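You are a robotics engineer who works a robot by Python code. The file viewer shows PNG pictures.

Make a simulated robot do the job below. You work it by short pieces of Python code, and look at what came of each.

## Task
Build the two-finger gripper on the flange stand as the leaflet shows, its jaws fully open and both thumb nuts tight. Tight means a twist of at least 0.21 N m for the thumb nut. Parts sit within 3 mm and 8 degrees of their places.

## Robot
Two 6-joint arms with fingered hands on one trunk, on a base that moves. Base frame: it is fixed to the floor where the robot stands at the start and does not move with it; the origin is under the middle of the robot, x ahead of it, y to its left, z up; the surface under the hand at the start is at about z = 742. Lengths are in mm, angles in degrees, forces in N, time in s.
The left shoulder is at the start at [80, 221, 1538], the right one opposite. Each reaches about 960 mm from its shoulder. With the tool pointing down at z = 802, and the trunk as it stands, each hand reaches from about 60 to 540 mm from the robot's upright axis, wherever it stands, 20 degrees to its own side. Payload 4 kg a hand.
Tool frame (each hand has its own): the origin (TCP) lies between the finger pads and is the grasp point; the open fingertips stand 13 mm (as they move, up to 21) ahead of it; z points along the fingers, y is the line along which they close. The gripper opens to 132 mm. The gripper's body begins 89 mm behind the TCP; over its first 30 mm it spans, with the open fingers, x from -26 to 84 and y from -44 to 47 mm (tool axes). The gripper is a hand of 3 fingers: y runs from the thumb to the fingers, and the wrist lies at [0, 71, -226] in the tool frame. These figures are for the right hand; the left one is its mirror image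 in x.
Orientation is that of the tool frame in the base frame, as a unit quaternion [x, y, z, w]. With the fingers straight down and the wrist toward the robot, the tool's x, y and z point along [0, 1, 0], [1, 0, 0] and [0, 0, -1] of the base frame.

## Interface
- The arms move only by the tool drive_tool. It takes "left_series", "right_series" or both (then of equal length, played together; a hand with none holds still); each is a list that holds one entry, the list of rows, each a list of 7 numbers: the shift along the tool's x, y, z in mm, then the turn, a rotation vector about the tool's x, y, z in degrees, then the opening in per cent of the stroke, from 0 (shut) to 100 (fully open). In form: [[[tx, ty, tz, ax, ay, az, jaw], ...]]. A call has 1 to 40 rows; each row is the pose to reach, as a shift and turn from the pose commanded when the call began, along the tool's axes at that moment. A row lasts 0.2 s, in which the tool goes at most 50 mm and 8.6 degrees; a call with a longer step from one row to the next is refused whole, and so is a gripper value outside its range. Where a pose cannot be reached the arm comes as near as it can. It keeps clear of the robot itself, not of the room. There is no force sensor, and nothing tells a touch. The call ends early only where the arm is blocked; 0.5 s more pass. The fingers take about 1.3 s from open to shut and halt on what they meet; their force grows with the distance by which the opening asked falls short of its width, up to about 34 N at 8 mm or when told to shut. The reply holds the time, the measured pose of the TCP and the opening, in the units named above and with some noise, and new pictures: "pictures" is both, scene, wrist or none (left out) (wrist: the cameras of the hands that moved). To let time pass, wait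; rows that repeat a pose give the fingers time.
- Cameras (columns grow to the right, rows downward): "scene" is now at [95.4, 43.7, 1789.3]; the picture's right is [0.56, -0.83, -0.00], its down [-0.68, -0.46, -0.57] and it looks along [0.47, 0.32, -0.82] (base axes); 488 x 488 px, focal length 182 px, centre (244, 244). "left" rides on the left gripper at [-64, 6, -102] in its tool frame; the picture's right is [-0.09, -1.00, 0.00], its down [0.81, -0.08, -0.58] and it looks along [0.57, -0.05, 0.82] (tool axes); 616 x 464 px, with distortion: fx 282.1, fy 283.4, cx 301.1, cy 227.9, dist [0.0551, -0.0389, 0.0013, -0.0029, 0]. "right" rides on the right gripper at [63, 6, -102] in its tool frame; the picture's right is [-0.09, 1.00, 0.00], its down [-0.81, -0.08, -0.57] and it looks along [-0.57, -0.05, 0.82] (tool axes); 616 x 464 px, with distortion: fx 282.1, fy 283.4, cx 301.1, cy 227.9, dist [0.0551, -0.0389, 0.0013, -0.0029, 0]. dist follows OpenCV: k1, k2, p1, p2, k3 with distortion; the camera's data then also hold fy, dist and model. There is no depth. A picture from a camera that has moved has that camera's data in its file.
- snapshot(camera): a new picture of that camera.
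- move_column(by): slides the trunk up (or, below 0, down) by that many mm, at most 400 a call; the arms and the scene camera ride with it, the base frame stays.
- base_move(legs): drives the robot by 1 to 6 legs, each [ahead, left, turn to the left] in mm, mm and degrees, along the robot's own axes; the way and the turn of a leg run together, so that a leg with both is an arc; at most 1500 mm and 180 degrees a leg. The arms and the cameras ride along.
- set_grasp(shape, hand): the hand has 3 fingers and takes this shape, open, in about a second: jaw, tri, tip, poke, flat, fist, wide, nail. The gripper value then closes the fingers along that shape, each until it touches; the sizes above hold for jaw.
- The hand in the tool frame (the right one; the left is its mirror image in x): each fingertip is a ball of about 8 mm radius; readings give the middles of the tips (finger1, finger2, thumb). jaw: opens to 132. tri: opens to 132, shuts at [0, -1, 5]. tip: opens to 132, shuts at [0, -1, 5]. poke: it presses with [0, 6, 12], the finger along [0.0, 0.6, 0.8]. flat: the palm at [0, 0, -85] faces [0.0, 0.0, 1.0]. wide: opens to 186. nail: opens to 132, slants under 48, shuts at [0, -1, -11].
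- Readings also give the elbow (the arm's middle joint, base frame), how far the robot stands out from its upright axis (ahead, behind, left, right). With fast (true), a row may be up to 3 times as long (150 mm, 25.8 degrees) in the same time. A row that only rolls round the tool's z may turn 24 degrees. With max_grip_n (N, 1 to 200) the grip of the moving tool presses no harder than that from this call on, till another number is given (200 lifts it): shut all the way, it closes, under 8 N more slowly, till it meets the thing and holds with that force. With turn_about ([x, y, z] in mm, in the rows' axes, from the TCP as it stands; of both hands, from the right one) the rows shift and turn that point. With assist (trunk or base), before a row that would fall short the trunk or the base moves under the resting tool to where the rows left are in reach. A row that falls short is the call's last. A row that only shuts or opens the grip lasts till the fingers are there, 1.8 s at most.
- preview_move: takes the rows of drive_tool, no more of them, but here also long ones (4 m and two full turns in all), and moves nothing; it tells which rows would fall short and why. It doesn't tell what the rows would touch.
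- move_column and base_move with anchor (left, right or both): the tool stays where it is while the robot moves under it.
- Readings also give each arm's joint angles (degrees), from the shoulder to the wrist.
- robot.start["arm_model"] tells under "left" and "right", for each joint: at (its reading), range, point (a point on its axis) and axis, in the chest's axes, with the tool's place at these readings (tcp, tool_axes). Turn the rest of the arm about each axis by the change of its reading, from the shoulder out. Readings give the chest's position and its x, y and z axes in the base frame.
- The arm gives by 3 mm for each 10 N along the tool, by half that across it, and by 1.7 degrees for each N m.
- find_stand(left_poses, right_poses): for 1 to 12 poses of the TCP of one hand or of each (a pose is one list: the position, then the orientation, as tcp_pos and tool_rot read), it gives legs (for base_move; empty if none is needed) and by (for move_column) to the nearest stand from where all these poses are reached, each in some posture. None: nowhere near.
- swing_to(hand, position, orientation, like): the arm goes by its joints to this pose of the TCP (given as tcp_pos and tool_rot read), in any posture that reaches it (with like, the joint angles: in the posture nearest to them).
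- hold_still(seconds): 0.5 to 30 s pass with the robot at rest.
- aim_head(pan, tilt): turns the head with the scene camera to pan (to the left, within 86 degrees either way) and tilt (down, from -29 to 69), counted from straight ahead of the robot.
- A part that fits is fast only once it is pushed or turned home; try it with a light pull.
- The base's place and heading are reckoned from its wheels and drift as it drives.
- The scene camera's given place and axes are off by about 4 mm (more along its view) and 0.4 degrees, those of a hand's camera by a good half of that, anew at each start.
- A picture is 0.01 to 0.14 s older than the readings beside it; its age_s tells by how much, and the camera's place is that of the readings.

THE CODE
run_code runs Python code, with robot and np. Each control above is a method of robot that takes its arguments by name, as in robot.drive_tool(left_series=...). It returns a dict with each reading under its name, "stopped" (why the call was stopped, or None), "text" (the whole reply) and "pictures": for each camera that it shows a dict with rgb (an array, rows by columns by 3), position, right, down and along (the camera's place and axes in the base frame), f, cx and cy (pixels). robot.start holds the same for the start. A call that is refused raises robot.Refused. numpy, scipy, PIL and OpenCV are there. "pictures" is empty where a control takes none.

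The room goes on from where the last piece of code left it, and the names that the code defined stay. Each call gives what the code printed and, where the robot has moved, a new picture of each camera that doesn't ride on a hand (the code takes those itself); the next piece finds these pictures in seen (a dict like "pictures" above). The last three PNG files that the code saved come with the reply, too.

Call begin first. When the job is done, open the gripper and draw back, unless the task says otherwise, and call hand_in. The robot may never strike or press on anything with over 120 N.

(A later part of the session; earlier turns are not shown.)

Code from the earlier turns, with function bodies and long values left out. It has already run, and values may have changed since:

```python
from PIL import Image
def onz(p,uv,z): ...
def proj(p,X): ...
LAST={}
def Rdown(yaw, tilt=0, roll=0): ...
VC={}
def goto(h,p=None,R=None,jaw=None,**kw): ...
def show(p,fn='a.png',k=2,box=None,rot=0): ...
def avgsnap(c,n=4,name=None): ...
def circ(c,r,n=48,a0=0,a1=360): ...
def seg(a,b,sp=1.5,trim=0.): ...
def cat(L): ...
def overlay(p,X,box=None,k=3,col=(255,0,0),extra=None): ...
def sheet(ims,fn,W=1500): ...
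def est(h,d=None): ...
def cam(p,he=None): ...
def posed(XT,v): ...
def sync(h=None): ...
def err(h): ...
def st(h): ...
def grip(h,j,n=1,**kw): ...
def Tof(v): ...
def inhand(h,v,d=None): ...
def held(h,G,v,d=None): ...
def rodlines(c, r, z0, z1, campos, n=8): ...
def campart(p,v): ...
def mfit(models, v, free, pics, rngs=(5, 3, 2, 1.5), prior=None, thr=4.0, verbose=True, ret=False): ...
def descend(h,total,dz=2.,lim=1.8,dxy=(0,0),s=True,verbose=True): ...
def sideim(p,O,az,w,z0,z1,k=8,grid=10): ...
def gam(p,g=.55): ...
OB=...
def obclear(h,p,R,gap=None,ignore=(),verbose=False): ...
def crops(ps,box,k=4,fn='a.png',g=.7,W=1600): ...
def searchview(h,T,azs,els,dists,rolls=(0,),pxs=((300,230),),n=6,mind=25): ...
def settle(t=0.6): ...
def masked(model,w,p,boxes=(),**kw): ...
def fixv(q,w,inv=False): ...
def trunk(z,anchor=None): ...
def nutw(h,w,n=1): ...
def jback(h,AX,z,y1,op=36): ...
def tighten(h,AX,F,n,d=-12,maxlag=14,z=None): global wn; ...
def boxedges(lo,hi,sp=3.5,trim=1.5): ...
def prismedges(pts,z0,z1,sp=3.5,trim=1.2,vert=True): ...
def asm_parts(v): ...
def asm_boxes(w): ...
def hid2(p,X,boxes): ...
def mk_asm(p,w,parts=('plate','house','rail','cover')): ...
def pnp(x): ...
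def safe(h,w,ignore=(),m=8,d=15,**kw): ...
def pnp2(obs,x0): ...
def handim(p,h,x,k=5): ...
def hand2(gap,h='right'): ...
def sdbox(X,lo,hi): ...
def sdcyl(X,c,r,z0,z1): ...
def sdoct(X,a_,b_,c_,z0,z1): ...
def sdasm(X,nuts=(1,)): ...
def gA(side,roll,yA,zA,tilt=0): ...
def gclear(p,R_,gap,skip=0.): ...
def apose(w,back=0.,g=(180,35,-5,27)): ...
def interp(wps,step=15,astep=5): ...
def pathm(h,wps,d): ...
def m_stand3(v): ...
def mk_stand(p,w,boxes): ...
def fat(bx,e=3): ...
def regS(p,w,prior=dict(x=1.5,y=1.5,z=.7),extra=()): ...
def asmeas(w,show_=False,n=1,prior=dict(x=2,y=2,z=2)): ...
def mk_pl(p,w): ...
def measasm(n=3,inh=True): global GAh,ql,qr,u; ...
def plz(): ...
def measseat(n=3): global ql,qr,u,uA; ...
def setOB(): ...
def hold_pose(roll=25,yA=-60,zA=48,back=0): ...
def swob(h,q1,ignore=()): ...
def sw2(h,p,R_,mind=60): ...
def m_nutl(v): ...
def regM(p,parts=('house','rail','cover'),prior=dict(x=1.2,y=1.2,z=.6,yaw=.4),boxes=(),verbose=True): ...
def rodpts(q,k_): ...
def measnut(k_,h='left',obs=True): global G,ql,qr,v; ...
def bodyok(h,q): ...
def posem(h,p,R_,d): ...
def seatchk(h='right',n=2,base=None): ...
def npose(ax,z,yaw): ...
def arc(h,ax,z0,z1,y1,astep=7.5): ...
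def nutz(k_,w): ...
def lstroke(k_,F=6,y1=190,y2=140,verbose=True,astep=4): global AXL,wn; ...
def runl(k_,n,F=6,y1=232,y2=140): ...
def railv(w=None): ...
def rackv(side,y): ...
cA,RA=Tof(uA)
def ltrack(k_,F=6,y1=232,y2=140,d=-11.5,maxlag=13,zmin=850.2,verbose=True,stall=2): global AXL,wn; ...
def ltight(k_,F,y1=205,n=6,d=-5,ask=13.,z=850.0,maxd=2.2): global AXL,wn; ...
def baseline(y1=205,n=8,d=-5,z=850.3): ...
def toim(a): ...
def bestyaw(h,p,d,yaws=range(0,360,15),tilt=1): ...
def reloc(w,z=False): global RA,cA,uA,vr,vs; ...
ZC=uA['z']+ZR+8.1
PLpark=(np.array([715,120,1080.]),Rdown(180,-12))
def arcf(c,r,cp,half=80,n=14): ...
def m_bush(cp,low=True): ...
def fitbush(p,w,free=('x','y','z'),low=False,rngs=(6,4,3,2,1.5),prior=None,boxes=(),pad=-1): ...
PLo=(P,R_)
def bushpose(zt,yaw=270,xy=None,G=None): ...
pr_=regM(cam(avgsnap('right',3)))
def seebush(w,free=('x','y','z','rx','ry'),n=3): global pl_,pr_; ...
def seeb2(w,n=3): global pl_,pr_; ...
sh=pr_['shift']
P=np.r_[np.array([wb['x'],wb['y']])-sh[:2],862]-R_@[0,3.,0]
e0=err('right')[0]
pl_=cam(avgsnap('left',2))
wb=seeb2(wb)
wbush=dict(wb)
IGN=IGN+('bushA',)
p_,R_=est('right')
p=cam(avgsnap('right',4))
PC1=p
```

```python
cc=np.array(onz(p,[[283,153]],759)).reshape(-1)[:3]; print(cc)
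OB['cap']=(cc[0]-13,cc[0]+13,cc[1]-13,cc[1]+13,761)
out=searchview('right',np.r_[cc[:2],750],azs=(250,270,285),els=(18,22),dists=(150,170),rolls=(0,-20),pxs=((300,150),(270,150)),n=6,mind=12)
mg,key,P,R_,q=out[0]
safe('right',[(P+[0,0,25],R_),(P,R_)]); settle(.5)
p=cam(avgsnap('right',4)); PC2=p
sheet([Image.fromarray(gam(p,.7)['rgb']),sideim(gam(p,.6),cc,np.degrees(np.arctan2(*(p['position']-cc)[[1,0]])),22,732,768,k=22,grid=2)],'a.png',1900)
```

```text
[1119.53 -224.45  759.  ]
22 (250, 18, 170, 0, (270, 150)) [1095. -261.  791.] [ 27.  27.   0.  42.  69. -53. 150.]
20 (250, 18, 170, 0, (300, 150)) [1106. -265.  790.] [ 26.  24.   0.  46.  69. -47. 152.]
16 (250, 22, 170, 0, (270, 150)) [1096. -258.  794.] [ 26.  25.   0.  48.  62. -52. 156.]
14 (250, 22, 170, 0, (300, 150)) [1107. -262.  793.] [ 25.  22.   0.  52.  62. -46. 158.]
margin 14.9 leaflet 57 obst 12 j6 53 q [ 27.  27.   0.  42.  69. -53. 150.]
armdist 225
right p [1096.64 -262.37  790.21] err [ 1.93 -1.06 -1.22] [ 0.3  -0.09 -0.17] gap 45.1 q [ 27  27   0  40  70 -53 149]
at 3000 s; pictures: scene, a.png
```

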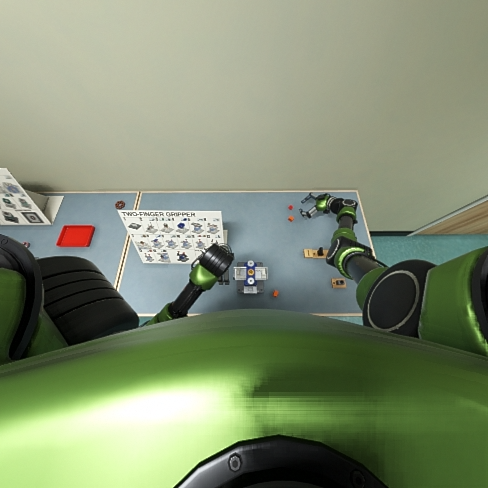

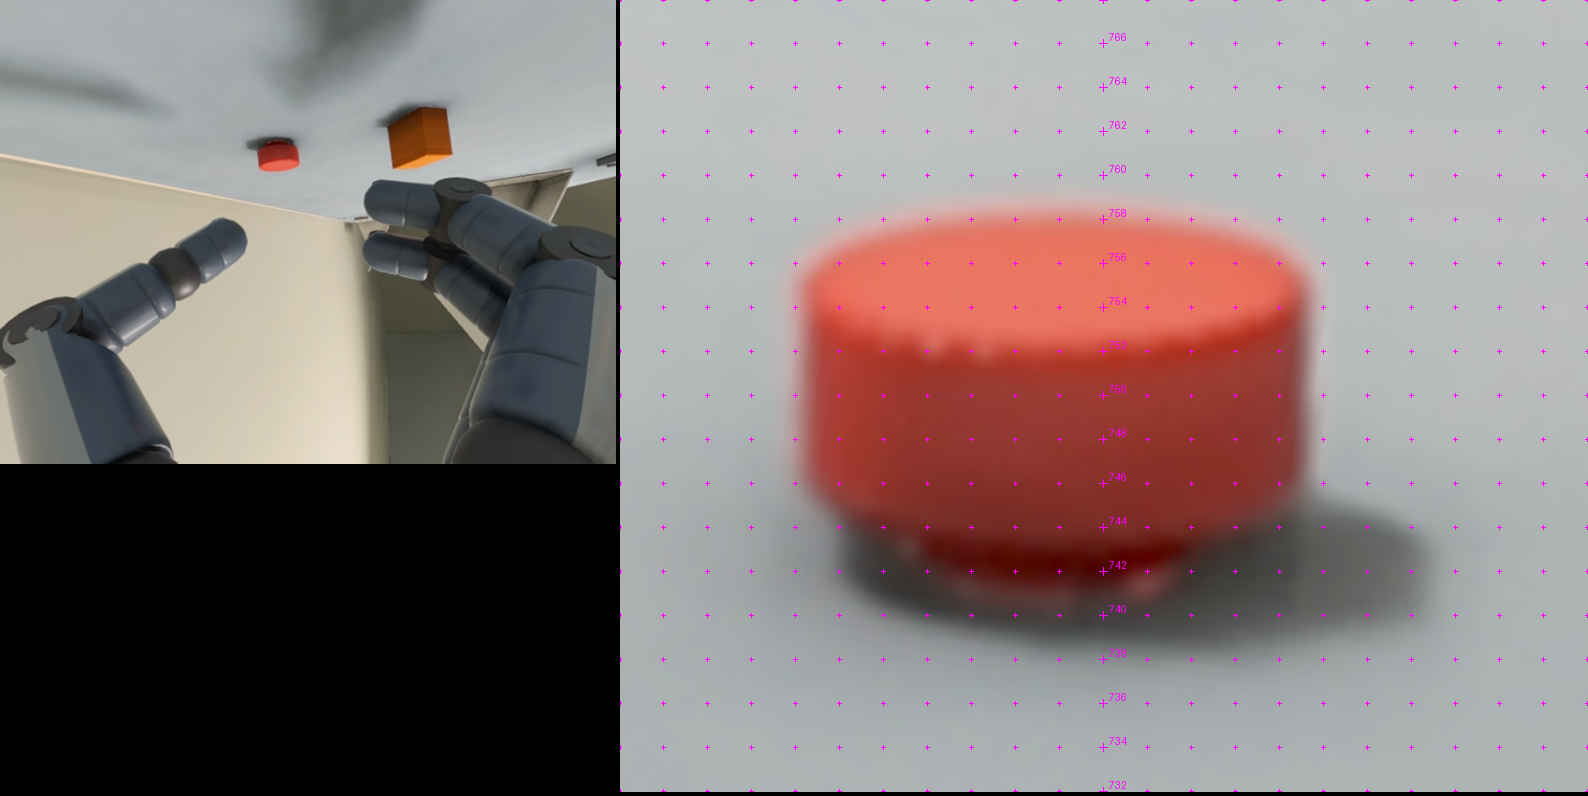

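```python
def m_cap(cp,low=False):
    def m(v):
        R1,H1=v['R1'],v['H1']; a0=np.degrees(np.arctan2(cp[1],cp[0]))
        o=[circ([0,0,-.2],R1-.15,20,a0+95,a0+265),arcf([0,0,-.3],R1-.2,cp,80,12),rodlines([0,0],R1,-H1+1,-1,cp,4),arcf([0,0,-H1],R1,cp)]
        if low: o+=[arcf([0,0,-H1-v['H2']],v['R2'],cp,70,8)]
        return cat(o)
    return m
wc=dict(x=cc[0]-2,y=cc[1]+1,z=755,yaw=0,rx=0,ry=0,R1=11.5,H1=9,R2=6.7,H2=4)
ps=[PC1,PC2]
for it in range(2):
    ms=[m_cap(campart(q,wc)) for q in ps]
    wc=mfit(ms,wc,['x','y','z'] if it==0 else ['x','y','z','R1','H1'],ps,rngs=(6,4,3,2,1.5) if it==0 else (2,1.5),thr=3)
ims=[overlay(gam(q,.7),posed(m(wc),wc)[0],k=7) for q,m in zip(ps,ms)]
ims+=crops([PC2],(375,95,465,180),8,fn=None)
sheet(ims,'a.png',1900)
Rp=Rdown(222,1); grip('right',38/1.32); p_,R_=est('right')
safe('right',[(p_+[0,0,25],R_),(np.array([wc['x'],wc['y']-8,810.]),Rp),(np.array([wc['x'],wc['y'],775.]),Rp)],ignore=('cap',)); settle(.5)
print(obclear('right',np.array([wc['x'],wc['y'],742.]),Rp,ignore=('cap','table'),verbose=True))
```

```text
{'x': 1117.96, 'y': -221.95, 'z': 755.26} [(53, 0.35, 0.66), (53, 0.18, 0.83)]
{'x': 1118.12, 'y': -221.8, 'z': 755.13, 'R1': 11.74, 'H1': 8.57} [(52, 0.35, 0.69), (53, 0.21, 0.98)]
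margin 15.5 leaflet 45 obst 13 j6 54 q [  9.  25.   0.  56.  36. -58. 117.]
armdist 220
right p [1117.31 -222.52  775.37] err [-0.81 -0.72  0.37] [-0.19  0.16  0.19] gap 37.2 q [  9  25   0  57  36 -59 116]
{'pad2': 7.3}
(np.float64(7.324380883101636), 'pad2')
at 3005 s; pictures: scene, a.png
```

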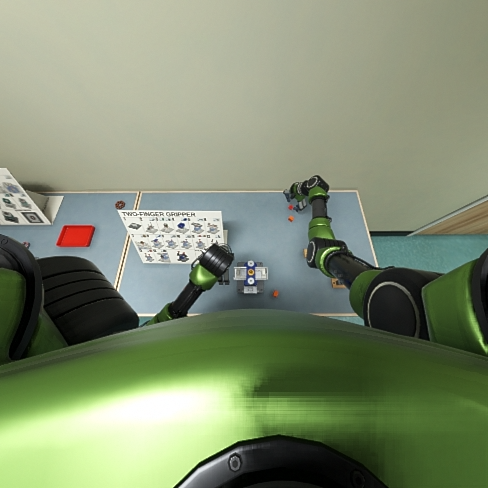

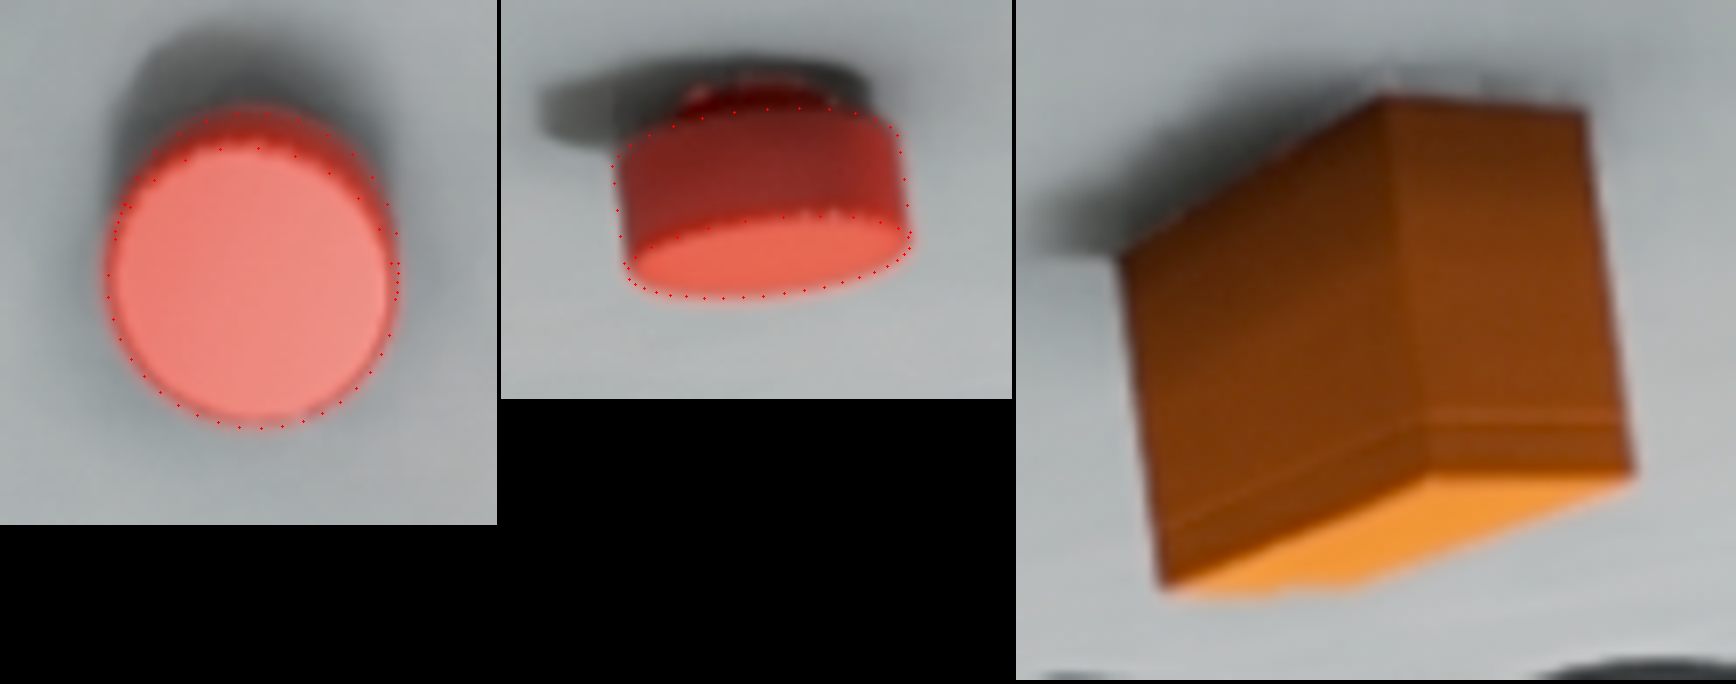

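```python
def boxvis(lo,hi,cp,sp=3.,trim=1.2):
    # edges of a box that are visible from cp (part frame)
    lo=np.array(lo,float); hi=np.array(hi,float); L=[]
    front=lambda ax,s:(cp[ax]>hi[ax]) if s else (cp[ax]<lo[ax])
    for ax in range(3):
        o=[k for k in range(3) if k!=ax]
        for s in (0,1):
            for t in (0,1):
                if not(front(o[0],s) or front(o[1],t)): continue
                a=lo.copy();b=lo.copy(); b[ax]=hi[ax]
                for k,u in zip(o,(s,t)): a[k]=b[k]=(hi if u else lo)[k]
                L.append((ax,s,t,o))
    return L
def boxfrom(L,lo,hi,ns,trim=1.2):
    out=[]
    for ax,s,t,o in L:
        a=np.array(lo,float);b=np.array(lo,float); b[ax]=hi[ax]
        for k,u in zip(o,(s,t)): a[k]=b[k]=(hi if u else lo)[k]
        out.append(seg(a,b,-ns[ax],trim))
    return cat(out)
def m_pad(cp,w):
    L=boxvis((-w['a'],-w['b'],-w['H']),(w['a'],w['b'],0),cp)
    return lambda v:boxfrom(L,(-v['a'],-v['b'],-v['H']),(v['a'],v['b'],0),(8,6,8))
b0=np.array(onz(PC2,[[375+(1390-1016)/8,95+95/8],[375+(1120-1016)/8,95+258/8],[375+(1585-1016)/8,95+110/8]],742)).reshape(-1,3); print(b0,np.linalg.norm(b0[1]-b0[0]),np.linalg.norm(b0[2]-b0[0]))
c_=(b0[1]+b0[2])/2; yw=np.degrees(np.arctan2(*(b0[1]-b0[0])[[1,0]]))
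wp2=dict(x=c_[0],y=c_[1],z=766,yaw=yw,rx=0,ry=0,a=11.75,b=8.1,H=24)
PC3=cam(avgsnap('right',3)); ps=[PC1,PC2,PC3]
for it in range(2):
    ms=[masked(m_pad(campart(q,wp2),wp2),wp2,q,pad=0) for q in ps]
    wp2=mfit(ms,wp2,['x','y','z','yaw'] if it==0 else ['x','y','z','yaw','a','b','H'],ps,rngs=(8,6,4,3,2,1.5) if it==0 else (3,2,1.5),thr=3)
ims=[overlay(gam(q,.7),posed(m(wp2),wp2)[0],k=6) for q,m in zip(ps,ms) if len(m(wp2)[0])]; sheet(ims,'a.png',1900)
```

```text
[[1040.78 -225.91  742.  ]
 [1055.99 -207.6   742.  ]
 [1028.01 -215.84  742.  ]] 23.80927908980832 16.257376464212786
{'x': 1043.24, 'y': -215.41, 'z': 766.07, 'yaw': 50.31} [(42, 0.28, 0.76), (63, 0.46, 0.59), (25, 0.67, 0.44)]
{'x': 1043.39, 'y': -216.05, 'z': 766.2, 'yaw': 51.72, 'a': 12.29, 'b': 8.2, 'H': 23.01} [(45, 0.19, 0.78), (65, 0.16, 0.85), (19, 0.38, 0.68)]
at 3005 s; pictures: a.png
```

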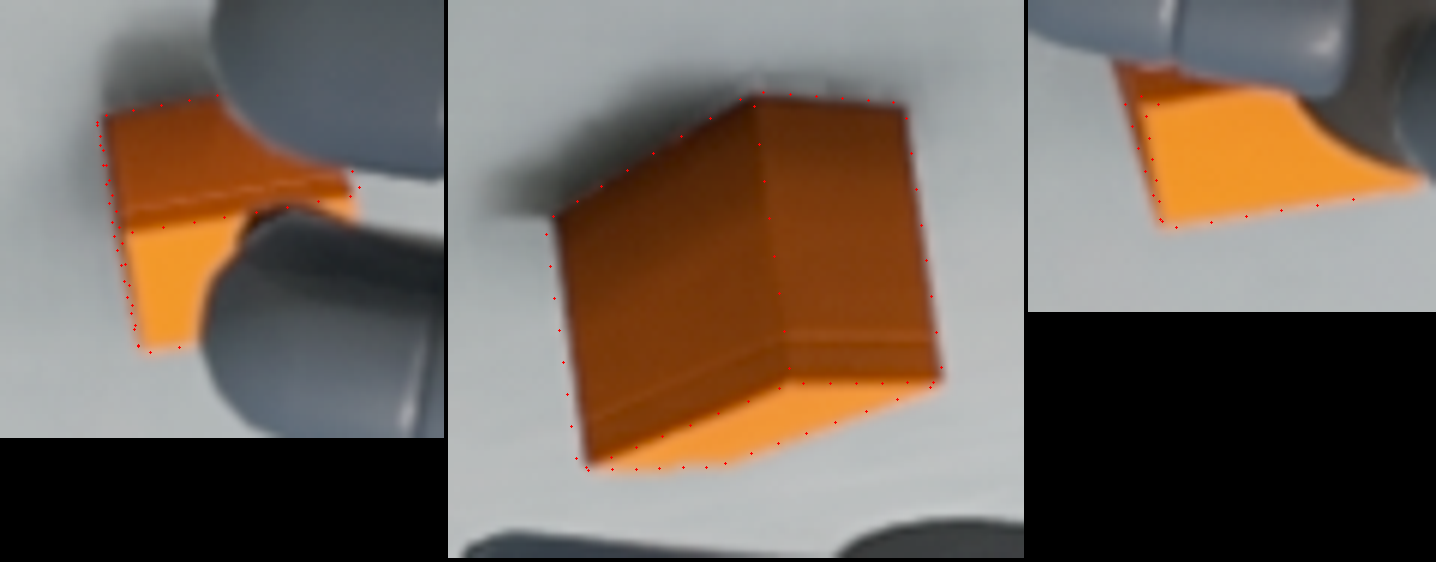

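```python
OB['pad2']=(wp2['x']-14.5,wp2['x']+14.5,wp2['y']-15,wp2['y']+15,767)
def fitcap(p,w,free=('x','y','z'),rngs=(4,3,2,1.5),prior=None,pad=-1):
    m=masked(m_cap(campart(p,w)),w,p,pad=pad); w=mfit([m],w,list(free),[p],rngs=rngs,thr=3,prior=prior); return w,m
w,m=fitcap(PC3,wc,('x','y')); off=inhand('right',w)[0]; print(off)
R2=Rdown(222,2); sync('right'); goto('right',np.r_[w['x'],w['y'],751]-np.r_[(R2@[0,1.6,-12])[:2],0],R2,s=False,step=5); settle(.5)
p=cam(avgsnap('right',2)); w,m=fitcap(p,w,('x','y')); off=inhand('right',w)[0]; print(off); e0=err('right')[0]
d=R2@np.array([off[0],off[1]-1.6,0])
ok=descend('right',14,1.4,e0[2]+1.9,dxy=d[:2]*.8,s=False)
p=cam(avgsnap('right',2)); w,m=fitcap(p,w,('x','y','z')); off=inhand('right',w)[0]; print(off); overlay(gam(p,.7),posed(m(w),w)[0],k=4,box=(200,160,420,320)).save('a.png')
```

```text
{'x': 1118.57, 'y': -221.31} [(53, 0.29, 0.74)]
[ 0.29 -1.23 20.46]
right p [1120.97 -220.94  751.27] err [ 0.91 -0.98  0.27] [-0.16  0.11  0.04] gap 37.2 q [  9  27   0  50  40 -54 112]
{'x': 1119.09, 'y': -221.56} [(54, 0.35, 0.69)]
[-0.43  2.55 -3.89]
down 1.4 z 749.87 err [-0.4  -0.5   0.27] [-0.21  0.07  0.11] 37.2
down 2.8 z 748.67 err [-0.84  0.35  0.47] [-0.23  0.12  0.09] 37.2
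down 4.2 z 747.92 err [-0.49  0.23  1.12] [-0.26  0.06  0.09] 37.2
down 5.6 z 746.08 err [-0.42  1.18  0.68] [-0.27 -0.    0.12] 37.2
down 7.0 z 744.85 err [-0.01  1.3   0.85] [-0.22  0.09  0.17] 37.2
down 8.4 z 742.97 err [-0.37  1.4   0.37] [-0.2   0.1   0.15] 37.2
down 9.8 z 741.1 err [-0.79  0.49 -0.1 ] [-0.18  0.11  0.04] 37.2
down 11.2 z 741.04 err [-0.41  0.62  1.24] [-0.16  0.08  0.02] 37.2
down 12.6 z 740.87 err [-0.11  0.35  2.47] [-0.22  0.05  0.03] 37.6
{'x': 1119.66, 'y': -222.27, 'z': 755.96} [(54, 0.13, 0.83)]
[  2.14   0.77 -15.12]
at 3018 s; pictures: scene, a.png
```

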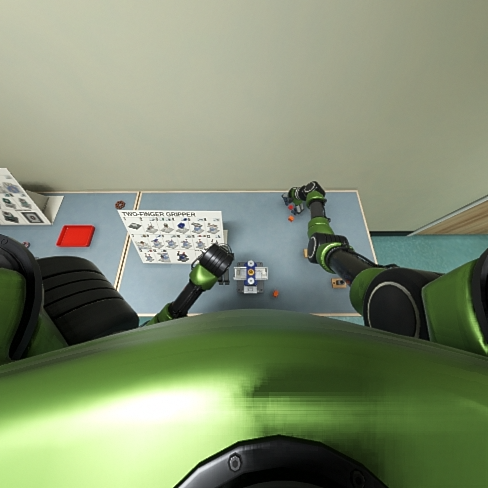

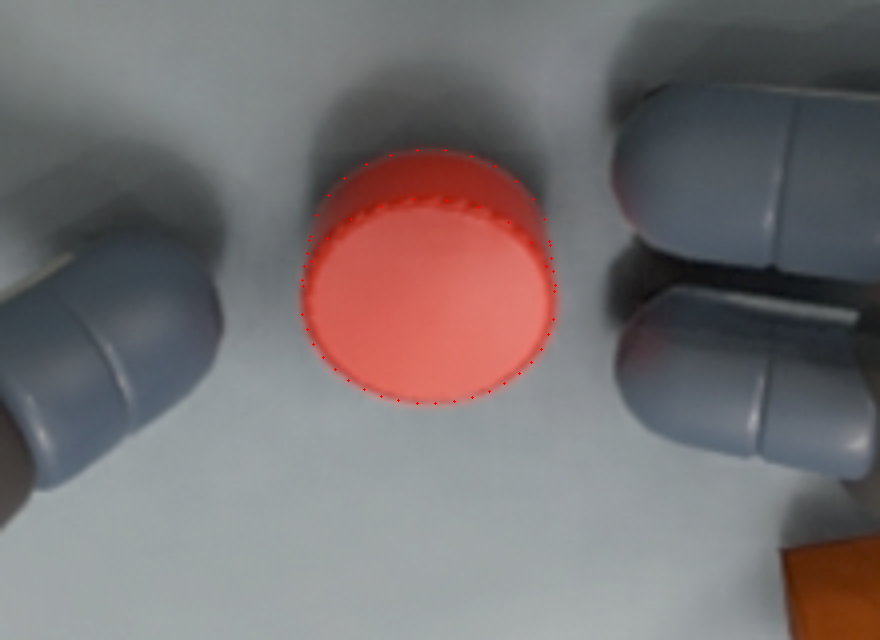

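```python
p_,R_=VC['right']; d=R_@np.array([1.6,-.8,0]); goto('right',p_+[0,0,3.2],R_,s=False,step=2,quiet=True); goto('right',p_+[d[0],d[1],3.2],R_,s=False,step=2,quiet=True); goto('right',p_+[d[0],d[1],2.0],R_,s=False,step=2,quiet=True); settle(.8); st('right')
p=cam(avgsnap('right',2)); w,m=fitcap(p,dict(w,z=755.3),('x','y')); off=inhand('right',w)[0]; print(off); assert abs(off[0])<1.6
print(grip('right',9/1.32,max_grip_n=4)); settle(.6); st('right')
p=cam(avgsnap('right',3)); w4,m=fitcap(p,w,('x','y'),rngs=(4,3,2,1.5)); print(inhand('right',w4)[0]); im1=overlay(gam(p,.7),posed(m(w4),w4)[0],k=4,box=(200,160,420,320))
G=inhand('right',w4); p_,R_=VC['right']; goto('right',p_+[0,0,5],R_,s=False,step=3,quiet=True); settle(3); st('right')
p=cam(avgsnap('right',3)); w5,m=fitcap(p,held('right',G,w4),('x','y','z','rx','ry'),rngs=(3,2,1.5)); print(inhand('right',w5)[0]); im2=overlay(gam(p,.7),posed(m(w5),w5)[0],k=4,box=(200,160,420,320))
sheet([im1,im2],'a.png',1900); print(LAST['right_fingertips'])
```

```text
right p [1120.11 -219.91  740.9 ] err [-0.83  0.95  0.5 ] [-0.21  0.06  0.15] gap 37.9 q [  9  28   0  47  41 -52 110]
{'x': 1119.14, 'y': -221.67} [(54, 0.23, 0.87)]
[  0.68   1.44 -14.46]
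(17.5, array([[ 11.6,  17.5, -10.7],
       [-11.4,  17.2, -11.1],
       [  0.1, -17.2, -12.8]]))
right p [1120.11 -219.91  740.9 ] err [-0.83  0.95  0.5 ] [-0.21  0.06  0.15] gap 16.5 q [  9  28   0  47  41 -52 110]
{'x': 1118.54, 'y': -221.69} [(45, 0.52, 0.51)]
[  0.29   1.9  -14.47]
right p [1119.98 -219.92  745.51] err [-0.97  0.95  0.11] [-0.19  0.16  0.13] gap 15.6 q [  9  27   0  48  40 -53 111]
{'x': 1118.03, 'y': -220.85, 'z': 758.74, 'rx': 2.15, 'ry': -2.67} [(46, 0.26, 0.76)]
[ -0.61   1.67 -13.29]
[[12.2, 16.2, -10.7], [-12.2, 16.1, -11.4], [-0.2, -17.4, -11.0]]
at 3026 s; pictures: scene, a.png
```

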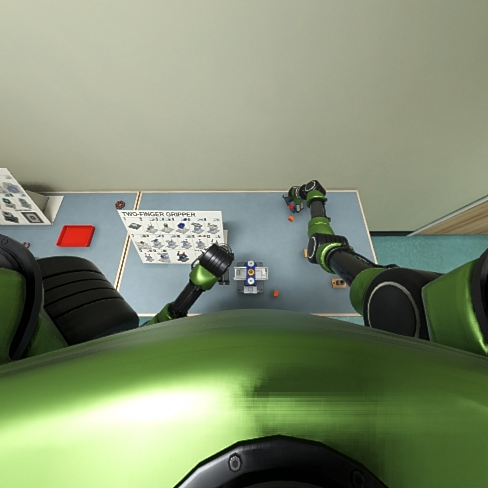

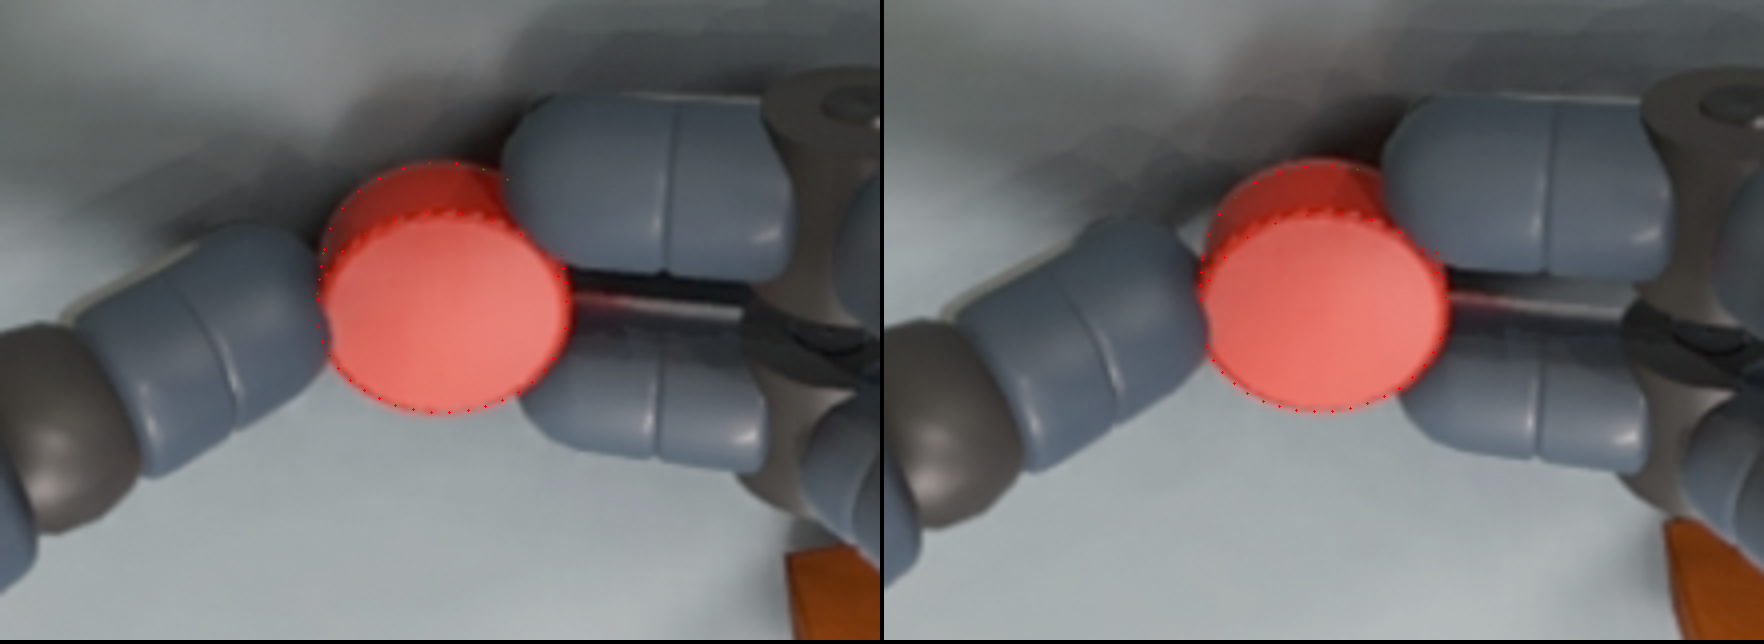

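```python
for i in range(3):
    settle(5); p=cam(avgsnap('right',2)); w5,m=fitcap(p,w5,('x','y','z','rx','ry'),rngs=(3,2,1.5)); print(inhand('right',w5)[0],proj(p,Tof(w5)[0]).round(2),LAST['right_finger_gap'],LAST['right_fingertips'])
overlay(gam(p,.7),posed(m(w5),w5)[0],k=4,box=(200,160,420,320)).save('a.png')
```

```text
{'x': 1119.19, 'y': -221.97, 'z': 760.74, 'rx': -0.9, 'ry': -0.2} [(42, 0.23, 0.79)]
[  1.     1.49 -15.28] [308.91 239.53] 15.6 [[12.2, 16.2, -10.7], [-12.2, 16.1, -11.4], [0.3, -17.1, -11.6]]
{'x': 1119.2, 'y': -221.97, 'z': 760.95, 'rx': -1.82, 'ry': -0.8} [(42, 0.23, 0.79)]
[  1.     1.48 -15.49] [308.9  239.86] 15.6 [[12.2, 16.2, -10.7], [-12.2, 16.1, -11.4], [0.3, -17.1, -11.6]]
{'x': 1119.15, 'y': -221.92, 'z': 760.89, 'rx': -1.8, 'ry': -0.87} [(42, 0.24, 0.76)]
[  0.94   1.48 -15.43] [308.92 239.9 ] 15.6 [[12.2, 16.2, -10.7], [-12.2, 16.1, -11.4], [0.3, -17.1, -11.6]]
at 3041 s; pictures: scene, a.png
```

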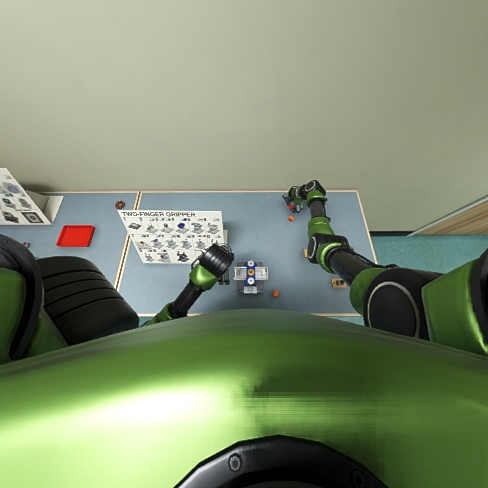

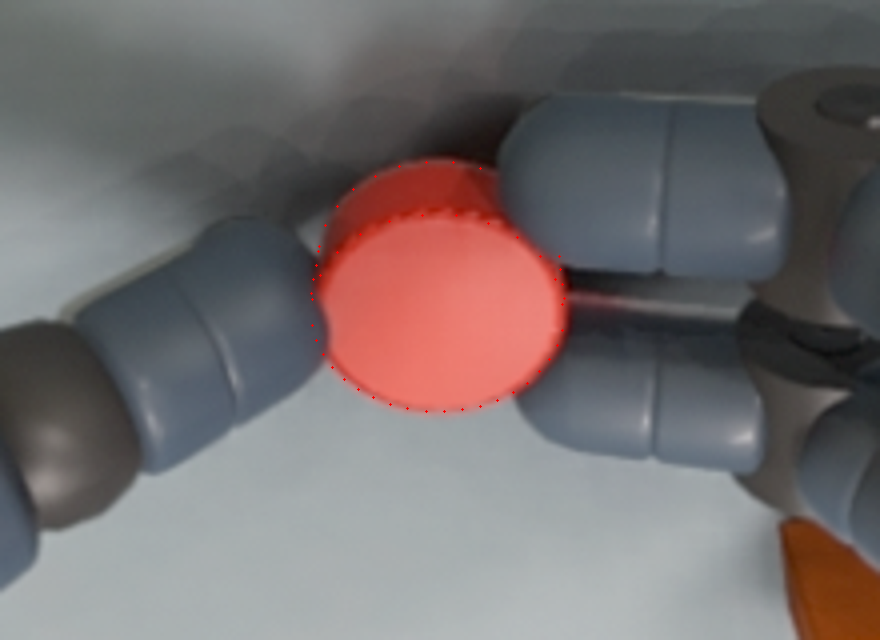

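```python
GC=(np.array([.3,1.6,-14.4]),inhand('right',dict(w5,rx=0,ry=0))[1]); wc=dict(w5,rx=0,ry=0); del OB['cap']
p_,R_=est('right')
safe('right',[(p_+[0,0,60],R_),(np.array([930,-140,815.]),Rdown(250,2))],step=20,astep=4,m=5)
trunk(1578); print(LAST['right_finger_gap'])
safe('right',[(np.array([800,-110,905.]),Rdown(270,2))],step=20,astep=4)
safe('left',[(np.array([700,120,950.]),Rdown(180,1)),PLo],d=30)
def cappose(zt,xy): R_=Rdown(270,2); return np.r_[xy,zt]-R_@GC[0],R_
TC=np.array([wbush['x'],wbush['y']])
safe('right',[cappose(912,TC-[.9,-.7]),cappose(882,TC-[.9,-.7])],ignore=IGN,step=15,astep=4,d=28); settle(.8)
def seecap(w,free=('x','y','z','rx','ry'),n=3,heldp=True):
    global pr_,pl_
    pr_=regM(cam(avgsnap('right',n)),verbose=False,boxes=[(w,(-14,-14,-17),(14,14,1))]); pl_=regM(cam(avgsnap('left',n)),verbose=False)
    if heldp: w=fixv(pr_,w)
    ms=[masked(m_cap(campart(q,w)),w,q,pad=pd) for q,pd in ((pr_,-1),(pl_,0))]
    w=mfit(ms,w,list(free),[pr_,pl_],rngs=(3,2,1.5),thr=3,prior=dict(rx=2,ry=2) if 'rx' in free else None)
    sheet([overlay(gam(q,.6),posed(m(w),w)[0],k=k,box=b) for q,m,k,b in zip((pr_,pl_),ms,(5,9),((230,140,390,290),(245,195,345,285)))],'a.png',1900)
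    print('rel',(Tof(w)[0]-Tof(wbush)[0]).round(2),'shift',pr_['shift'].round(2)); return w
w=seecap(held('right',GC,wc))
```

```text
margin 30.8 leaflet 44 obst 4 j6 55 q [  3.  -3.   0. 100.  40. -84. 108.]
armdist 212
right p [ 931.78 -139.55  815.86] err [1.78 0.45 0.86] [ 0.14 -0.48 -0.23] gap 15.6 q [  4  -3   0 100  40 -84 107]
chest [ 461.16   27.86 1576.1 ] [-829.0, 11.0] epoch 36
left p [ 715.7   116.21 1079.35] err [0. 0. 0.] [-0. -0.  0.] gap 73.5 q [ -41  -26    0  138  -18  -90 -143]
right p [ 931.24 -139.5   983.28] err [0. 0. 0.] [-0.  0. -0.] gap 15.6 q [  4  -3   0 101  40 -84 107]
epoch 36 4 [ 459.56   27.92 1576.31]
15.6
margin 30.3 leaflet 190 obst 73 j6 84 q [ -1. -17.   0. 100.  42. -84.  86.]
armdist 178
right p [ 799.5  -109.44  906.79] err [-0.5   0.56  1.79] [-0.01  0.12 -0.27] gap 15.6 q [ -1 -18   0 101  42 -84  87]
margin 10.7 leaflet 114 obst 47 j6 31 q [-48. -43.   0. 105. -55. -31. -59.]
armdist 162
left p [678.55 115.6  891.99] err [-0.42  3.05  0.04] [ 0.08 -0.02 -0.08] gap 73.4 q [-50 -43   0 106 -56 -32 -57]
margin 32.9 leaflet 135 obst 19 j6 56 q [-35. -21.   0.  97.  41. -56. 108.]
armdist 48
right p [718.97  12.56 865.74] err [-0.79 -0.95 -1.92] [0.09 0.08 0.21] gap 15.2 q [-35 -22   0  97  42 -56 107]
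{'x': 718.87, 'y': 10.19, 'z': 878.96, 'rx': 1.28, 'ry': -1.48} [(41, 0.35, 0.73), (26, 0.23, 1.0)]
rel [-2.09 -0.52 21.92] shift [-0.26 -0.61 -0.05]
at 3058 s; pictures: scene, a.png
```

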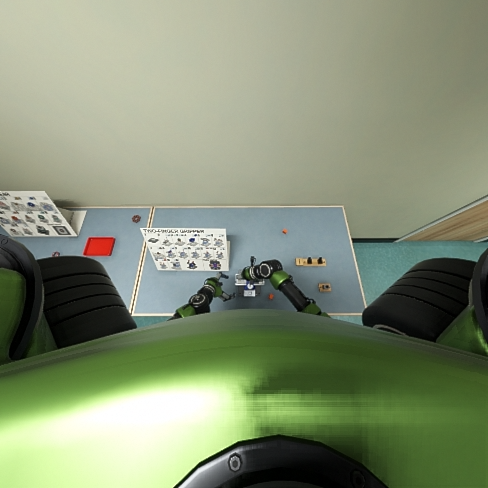

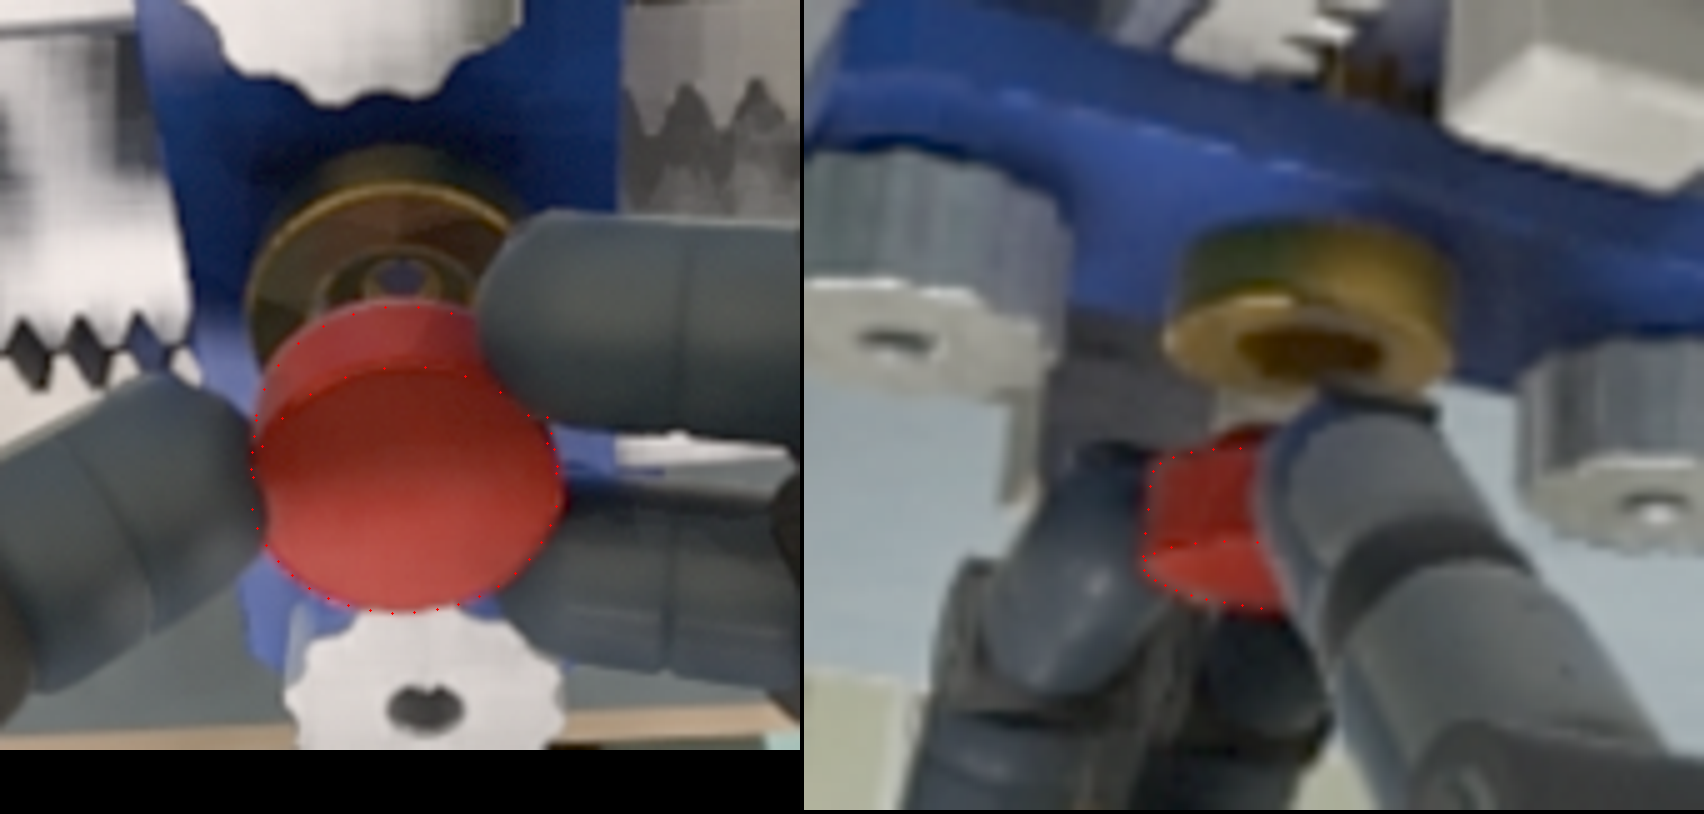

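```python
GC=inhand('right',fixv(pr_,w,True))
p_,R_=VC['right']; goto('right',p_+[2.1,.5,-4],R_,s=False,step=2,quiet=True); settle(.6); st('right')
w=seecap(held('right',GC,wc),free=('x','y','z'))
d=Tof(wbush)[0]-Tof(w)[0]; p_,R_=VC['right']; goto('right',p_+[d[0]*.8,d[1]*.8,d[2]+15],R_,s=False,step=2,quiet=True); settle(.6); st('right')
w=seecap(held('right',GC,wc),free=('x','y','z'))
```

```text
right p [721.94  13.09 861.98] err [ 0.08 -0.92 -1.68] [0.16 0.11 0.24] gap 15.2 q [-35 -21   0  96  42 -56 106]
{'x': 721.81, 'y': 10.36, 'z': 874.75} [(40, 0.35, 0.72), (27, 0.42, 0.67)]
rel [ 0.85 -0.35 17.71] shift [ 0.72 -0.26 -0.03]
right p [721.14  12.63 859.77] err [-0.04 -1.66 -1.18] [0.17 0.13 0.21] gap 15.2 q [-35 -21   0  95  42 -55 106]
{'x': 720.99, 'y': 9.89, 'z': 872.67} [(38, 0.24, 0.68), (27, 0.28, 0.74)]
rel [ 0.03 -0.82 15.63] shift [ 0.72 -0.35  0.08]
at 3061 s; pictures: scene, a.png
```

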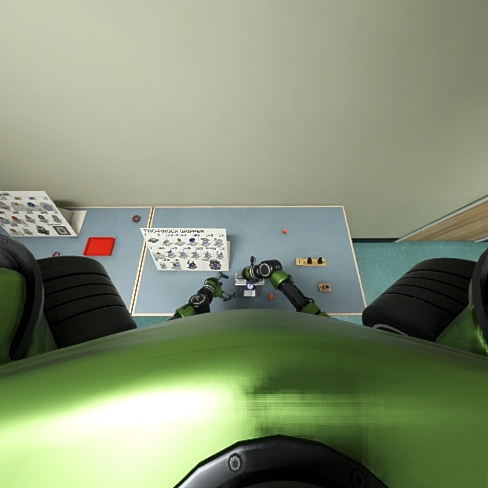

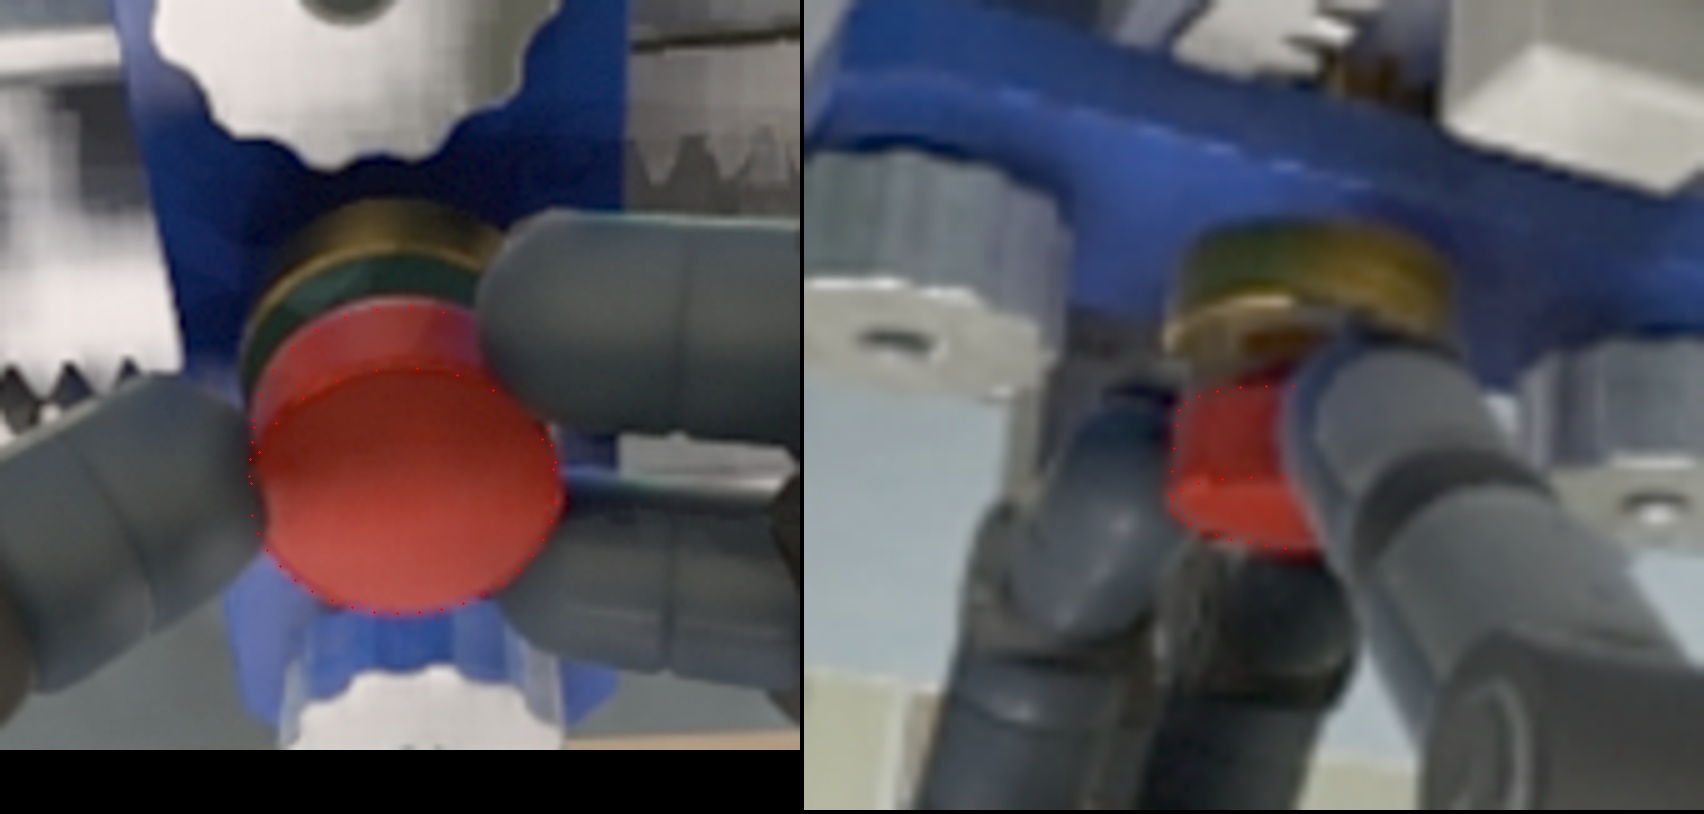

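```python
e0=err('right')[0]
ok=descend('right',7,1.2,e0[2]+1.8,dxy=(0,.6),s=False)
w=seecap(held('right',GC,wc),free=('x','y','z')); print(LAST['right_fingertips'])
```

```text
down 1.2 z 858.87 err [ 1.03 -1.36 -0.88] [0.17 0.   0.26] 15.2
down 2.4 z 857.62 err [ 0.9  -0.86 -0.93] [0.18 0.01 0.28] 15.2
down 3.6 z 856.23 err [ 0.73 -1.13 -1.12] [0.1  0.1  0.21] 15.3
down 4.8 z 855.58 err [ 0.74 -0.39 -0.58] [0.15 0.1  0.29] 12.6
down 6.0 z 854.94 err [ 0.03 -0.76 -0.01] [0.05 0.11 0.28] 10.7
down 7.0 z 854.98 err [ 0.4  -0.66  1.02] [0.07 0.03 0.22] 10.7
{'x': 721.26, 'y': 10.5, 'z': 868.96} [(26, 0.31, 0.69), (23, 0.2, 0.65)]
rel [ 0.3  -0.21 11.92] shift [ 0.52 -0.65  0.11]
[[11.7, 13.2, -11.0], [-12.1, 13.5, -12.4], [0.0, -13.4, -13.2]]
at 3067 s; pictures: scene, a.png
```

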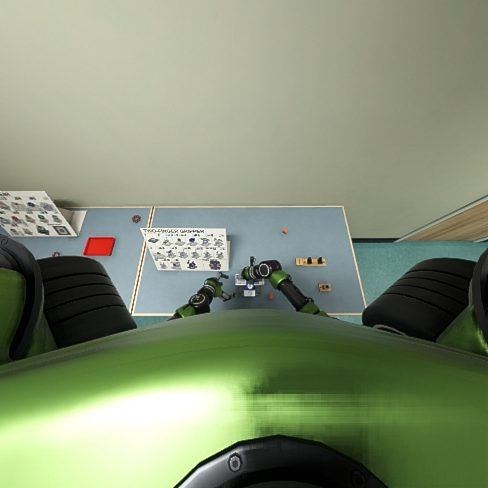

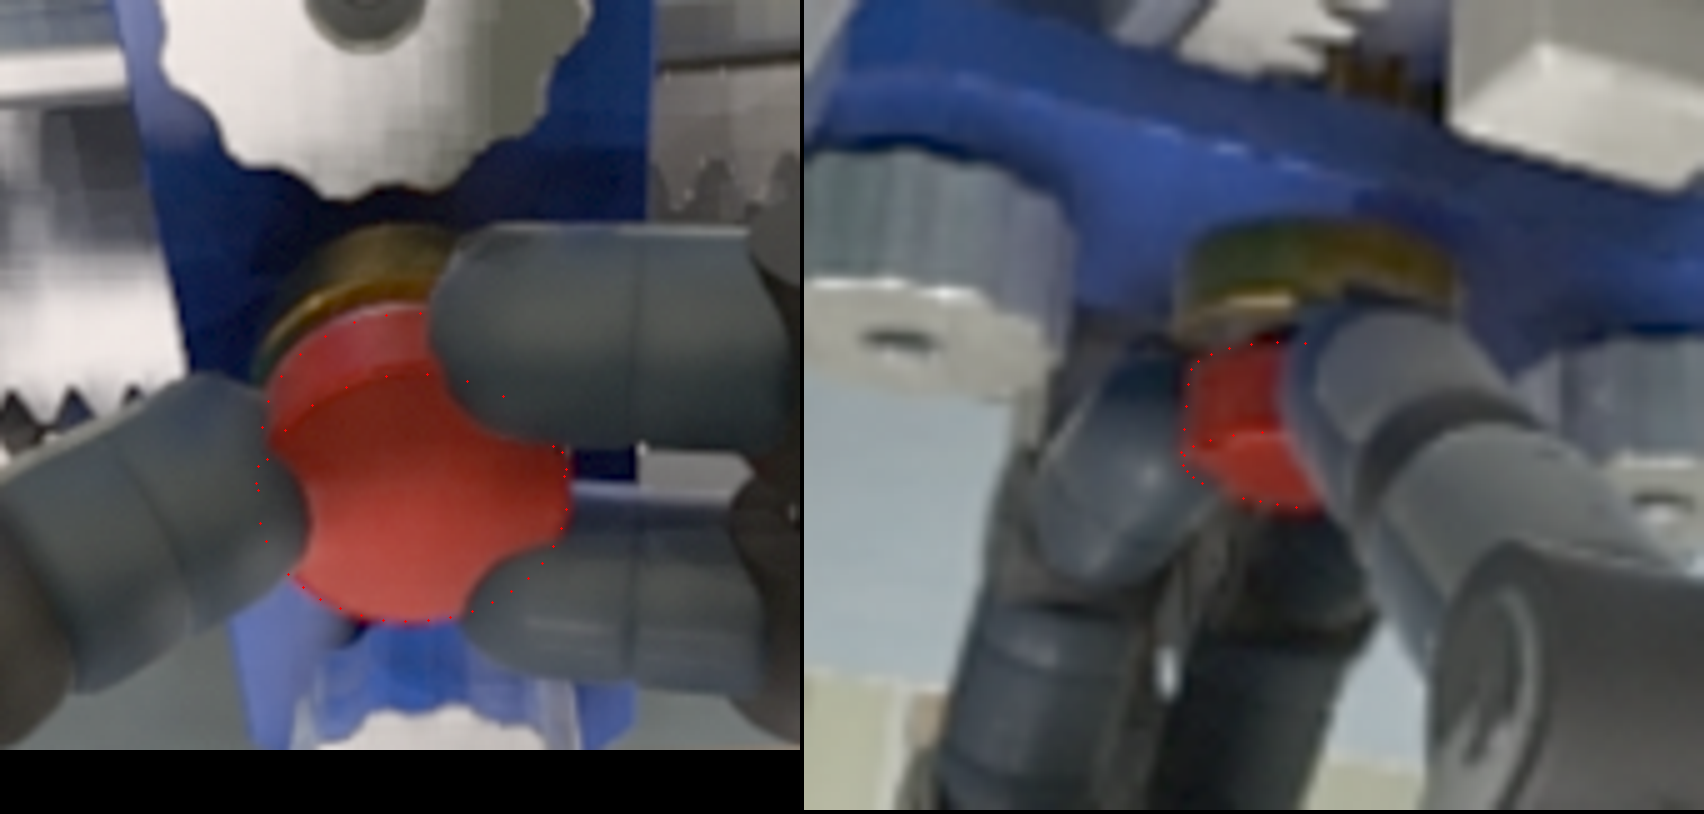

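```python
p_,R_=VC['right']; goto('right',p_+[0,0,1.6],R_,s=False,step=2,quiet=True); grip('right',42/1.32); settle(.5)
goto('right',p_+[0,0,22],R_,s=False,step=4); settle(.5)
w=seecap(w,heldp=False)
```

```text
right p [720.85  14.79 873.17] err [-0.32 -0.09 -2.78] [0.17 0.11 0.2 ] gap 41.9 q [-35 -22   0  98  41 -57 108]
{'x': 720.97, 'y': 10.56, 'z': 865.88, 'rx': -0.5, 'ry': -0.37} [(51, 0.47, 0.57), (41, 0.37, 0.66)]
rel [ 0.01 -0.15  8.84] shift [ 1.   -0.39 -0.41]
at 3072 s; pictures: scene, a.png
```

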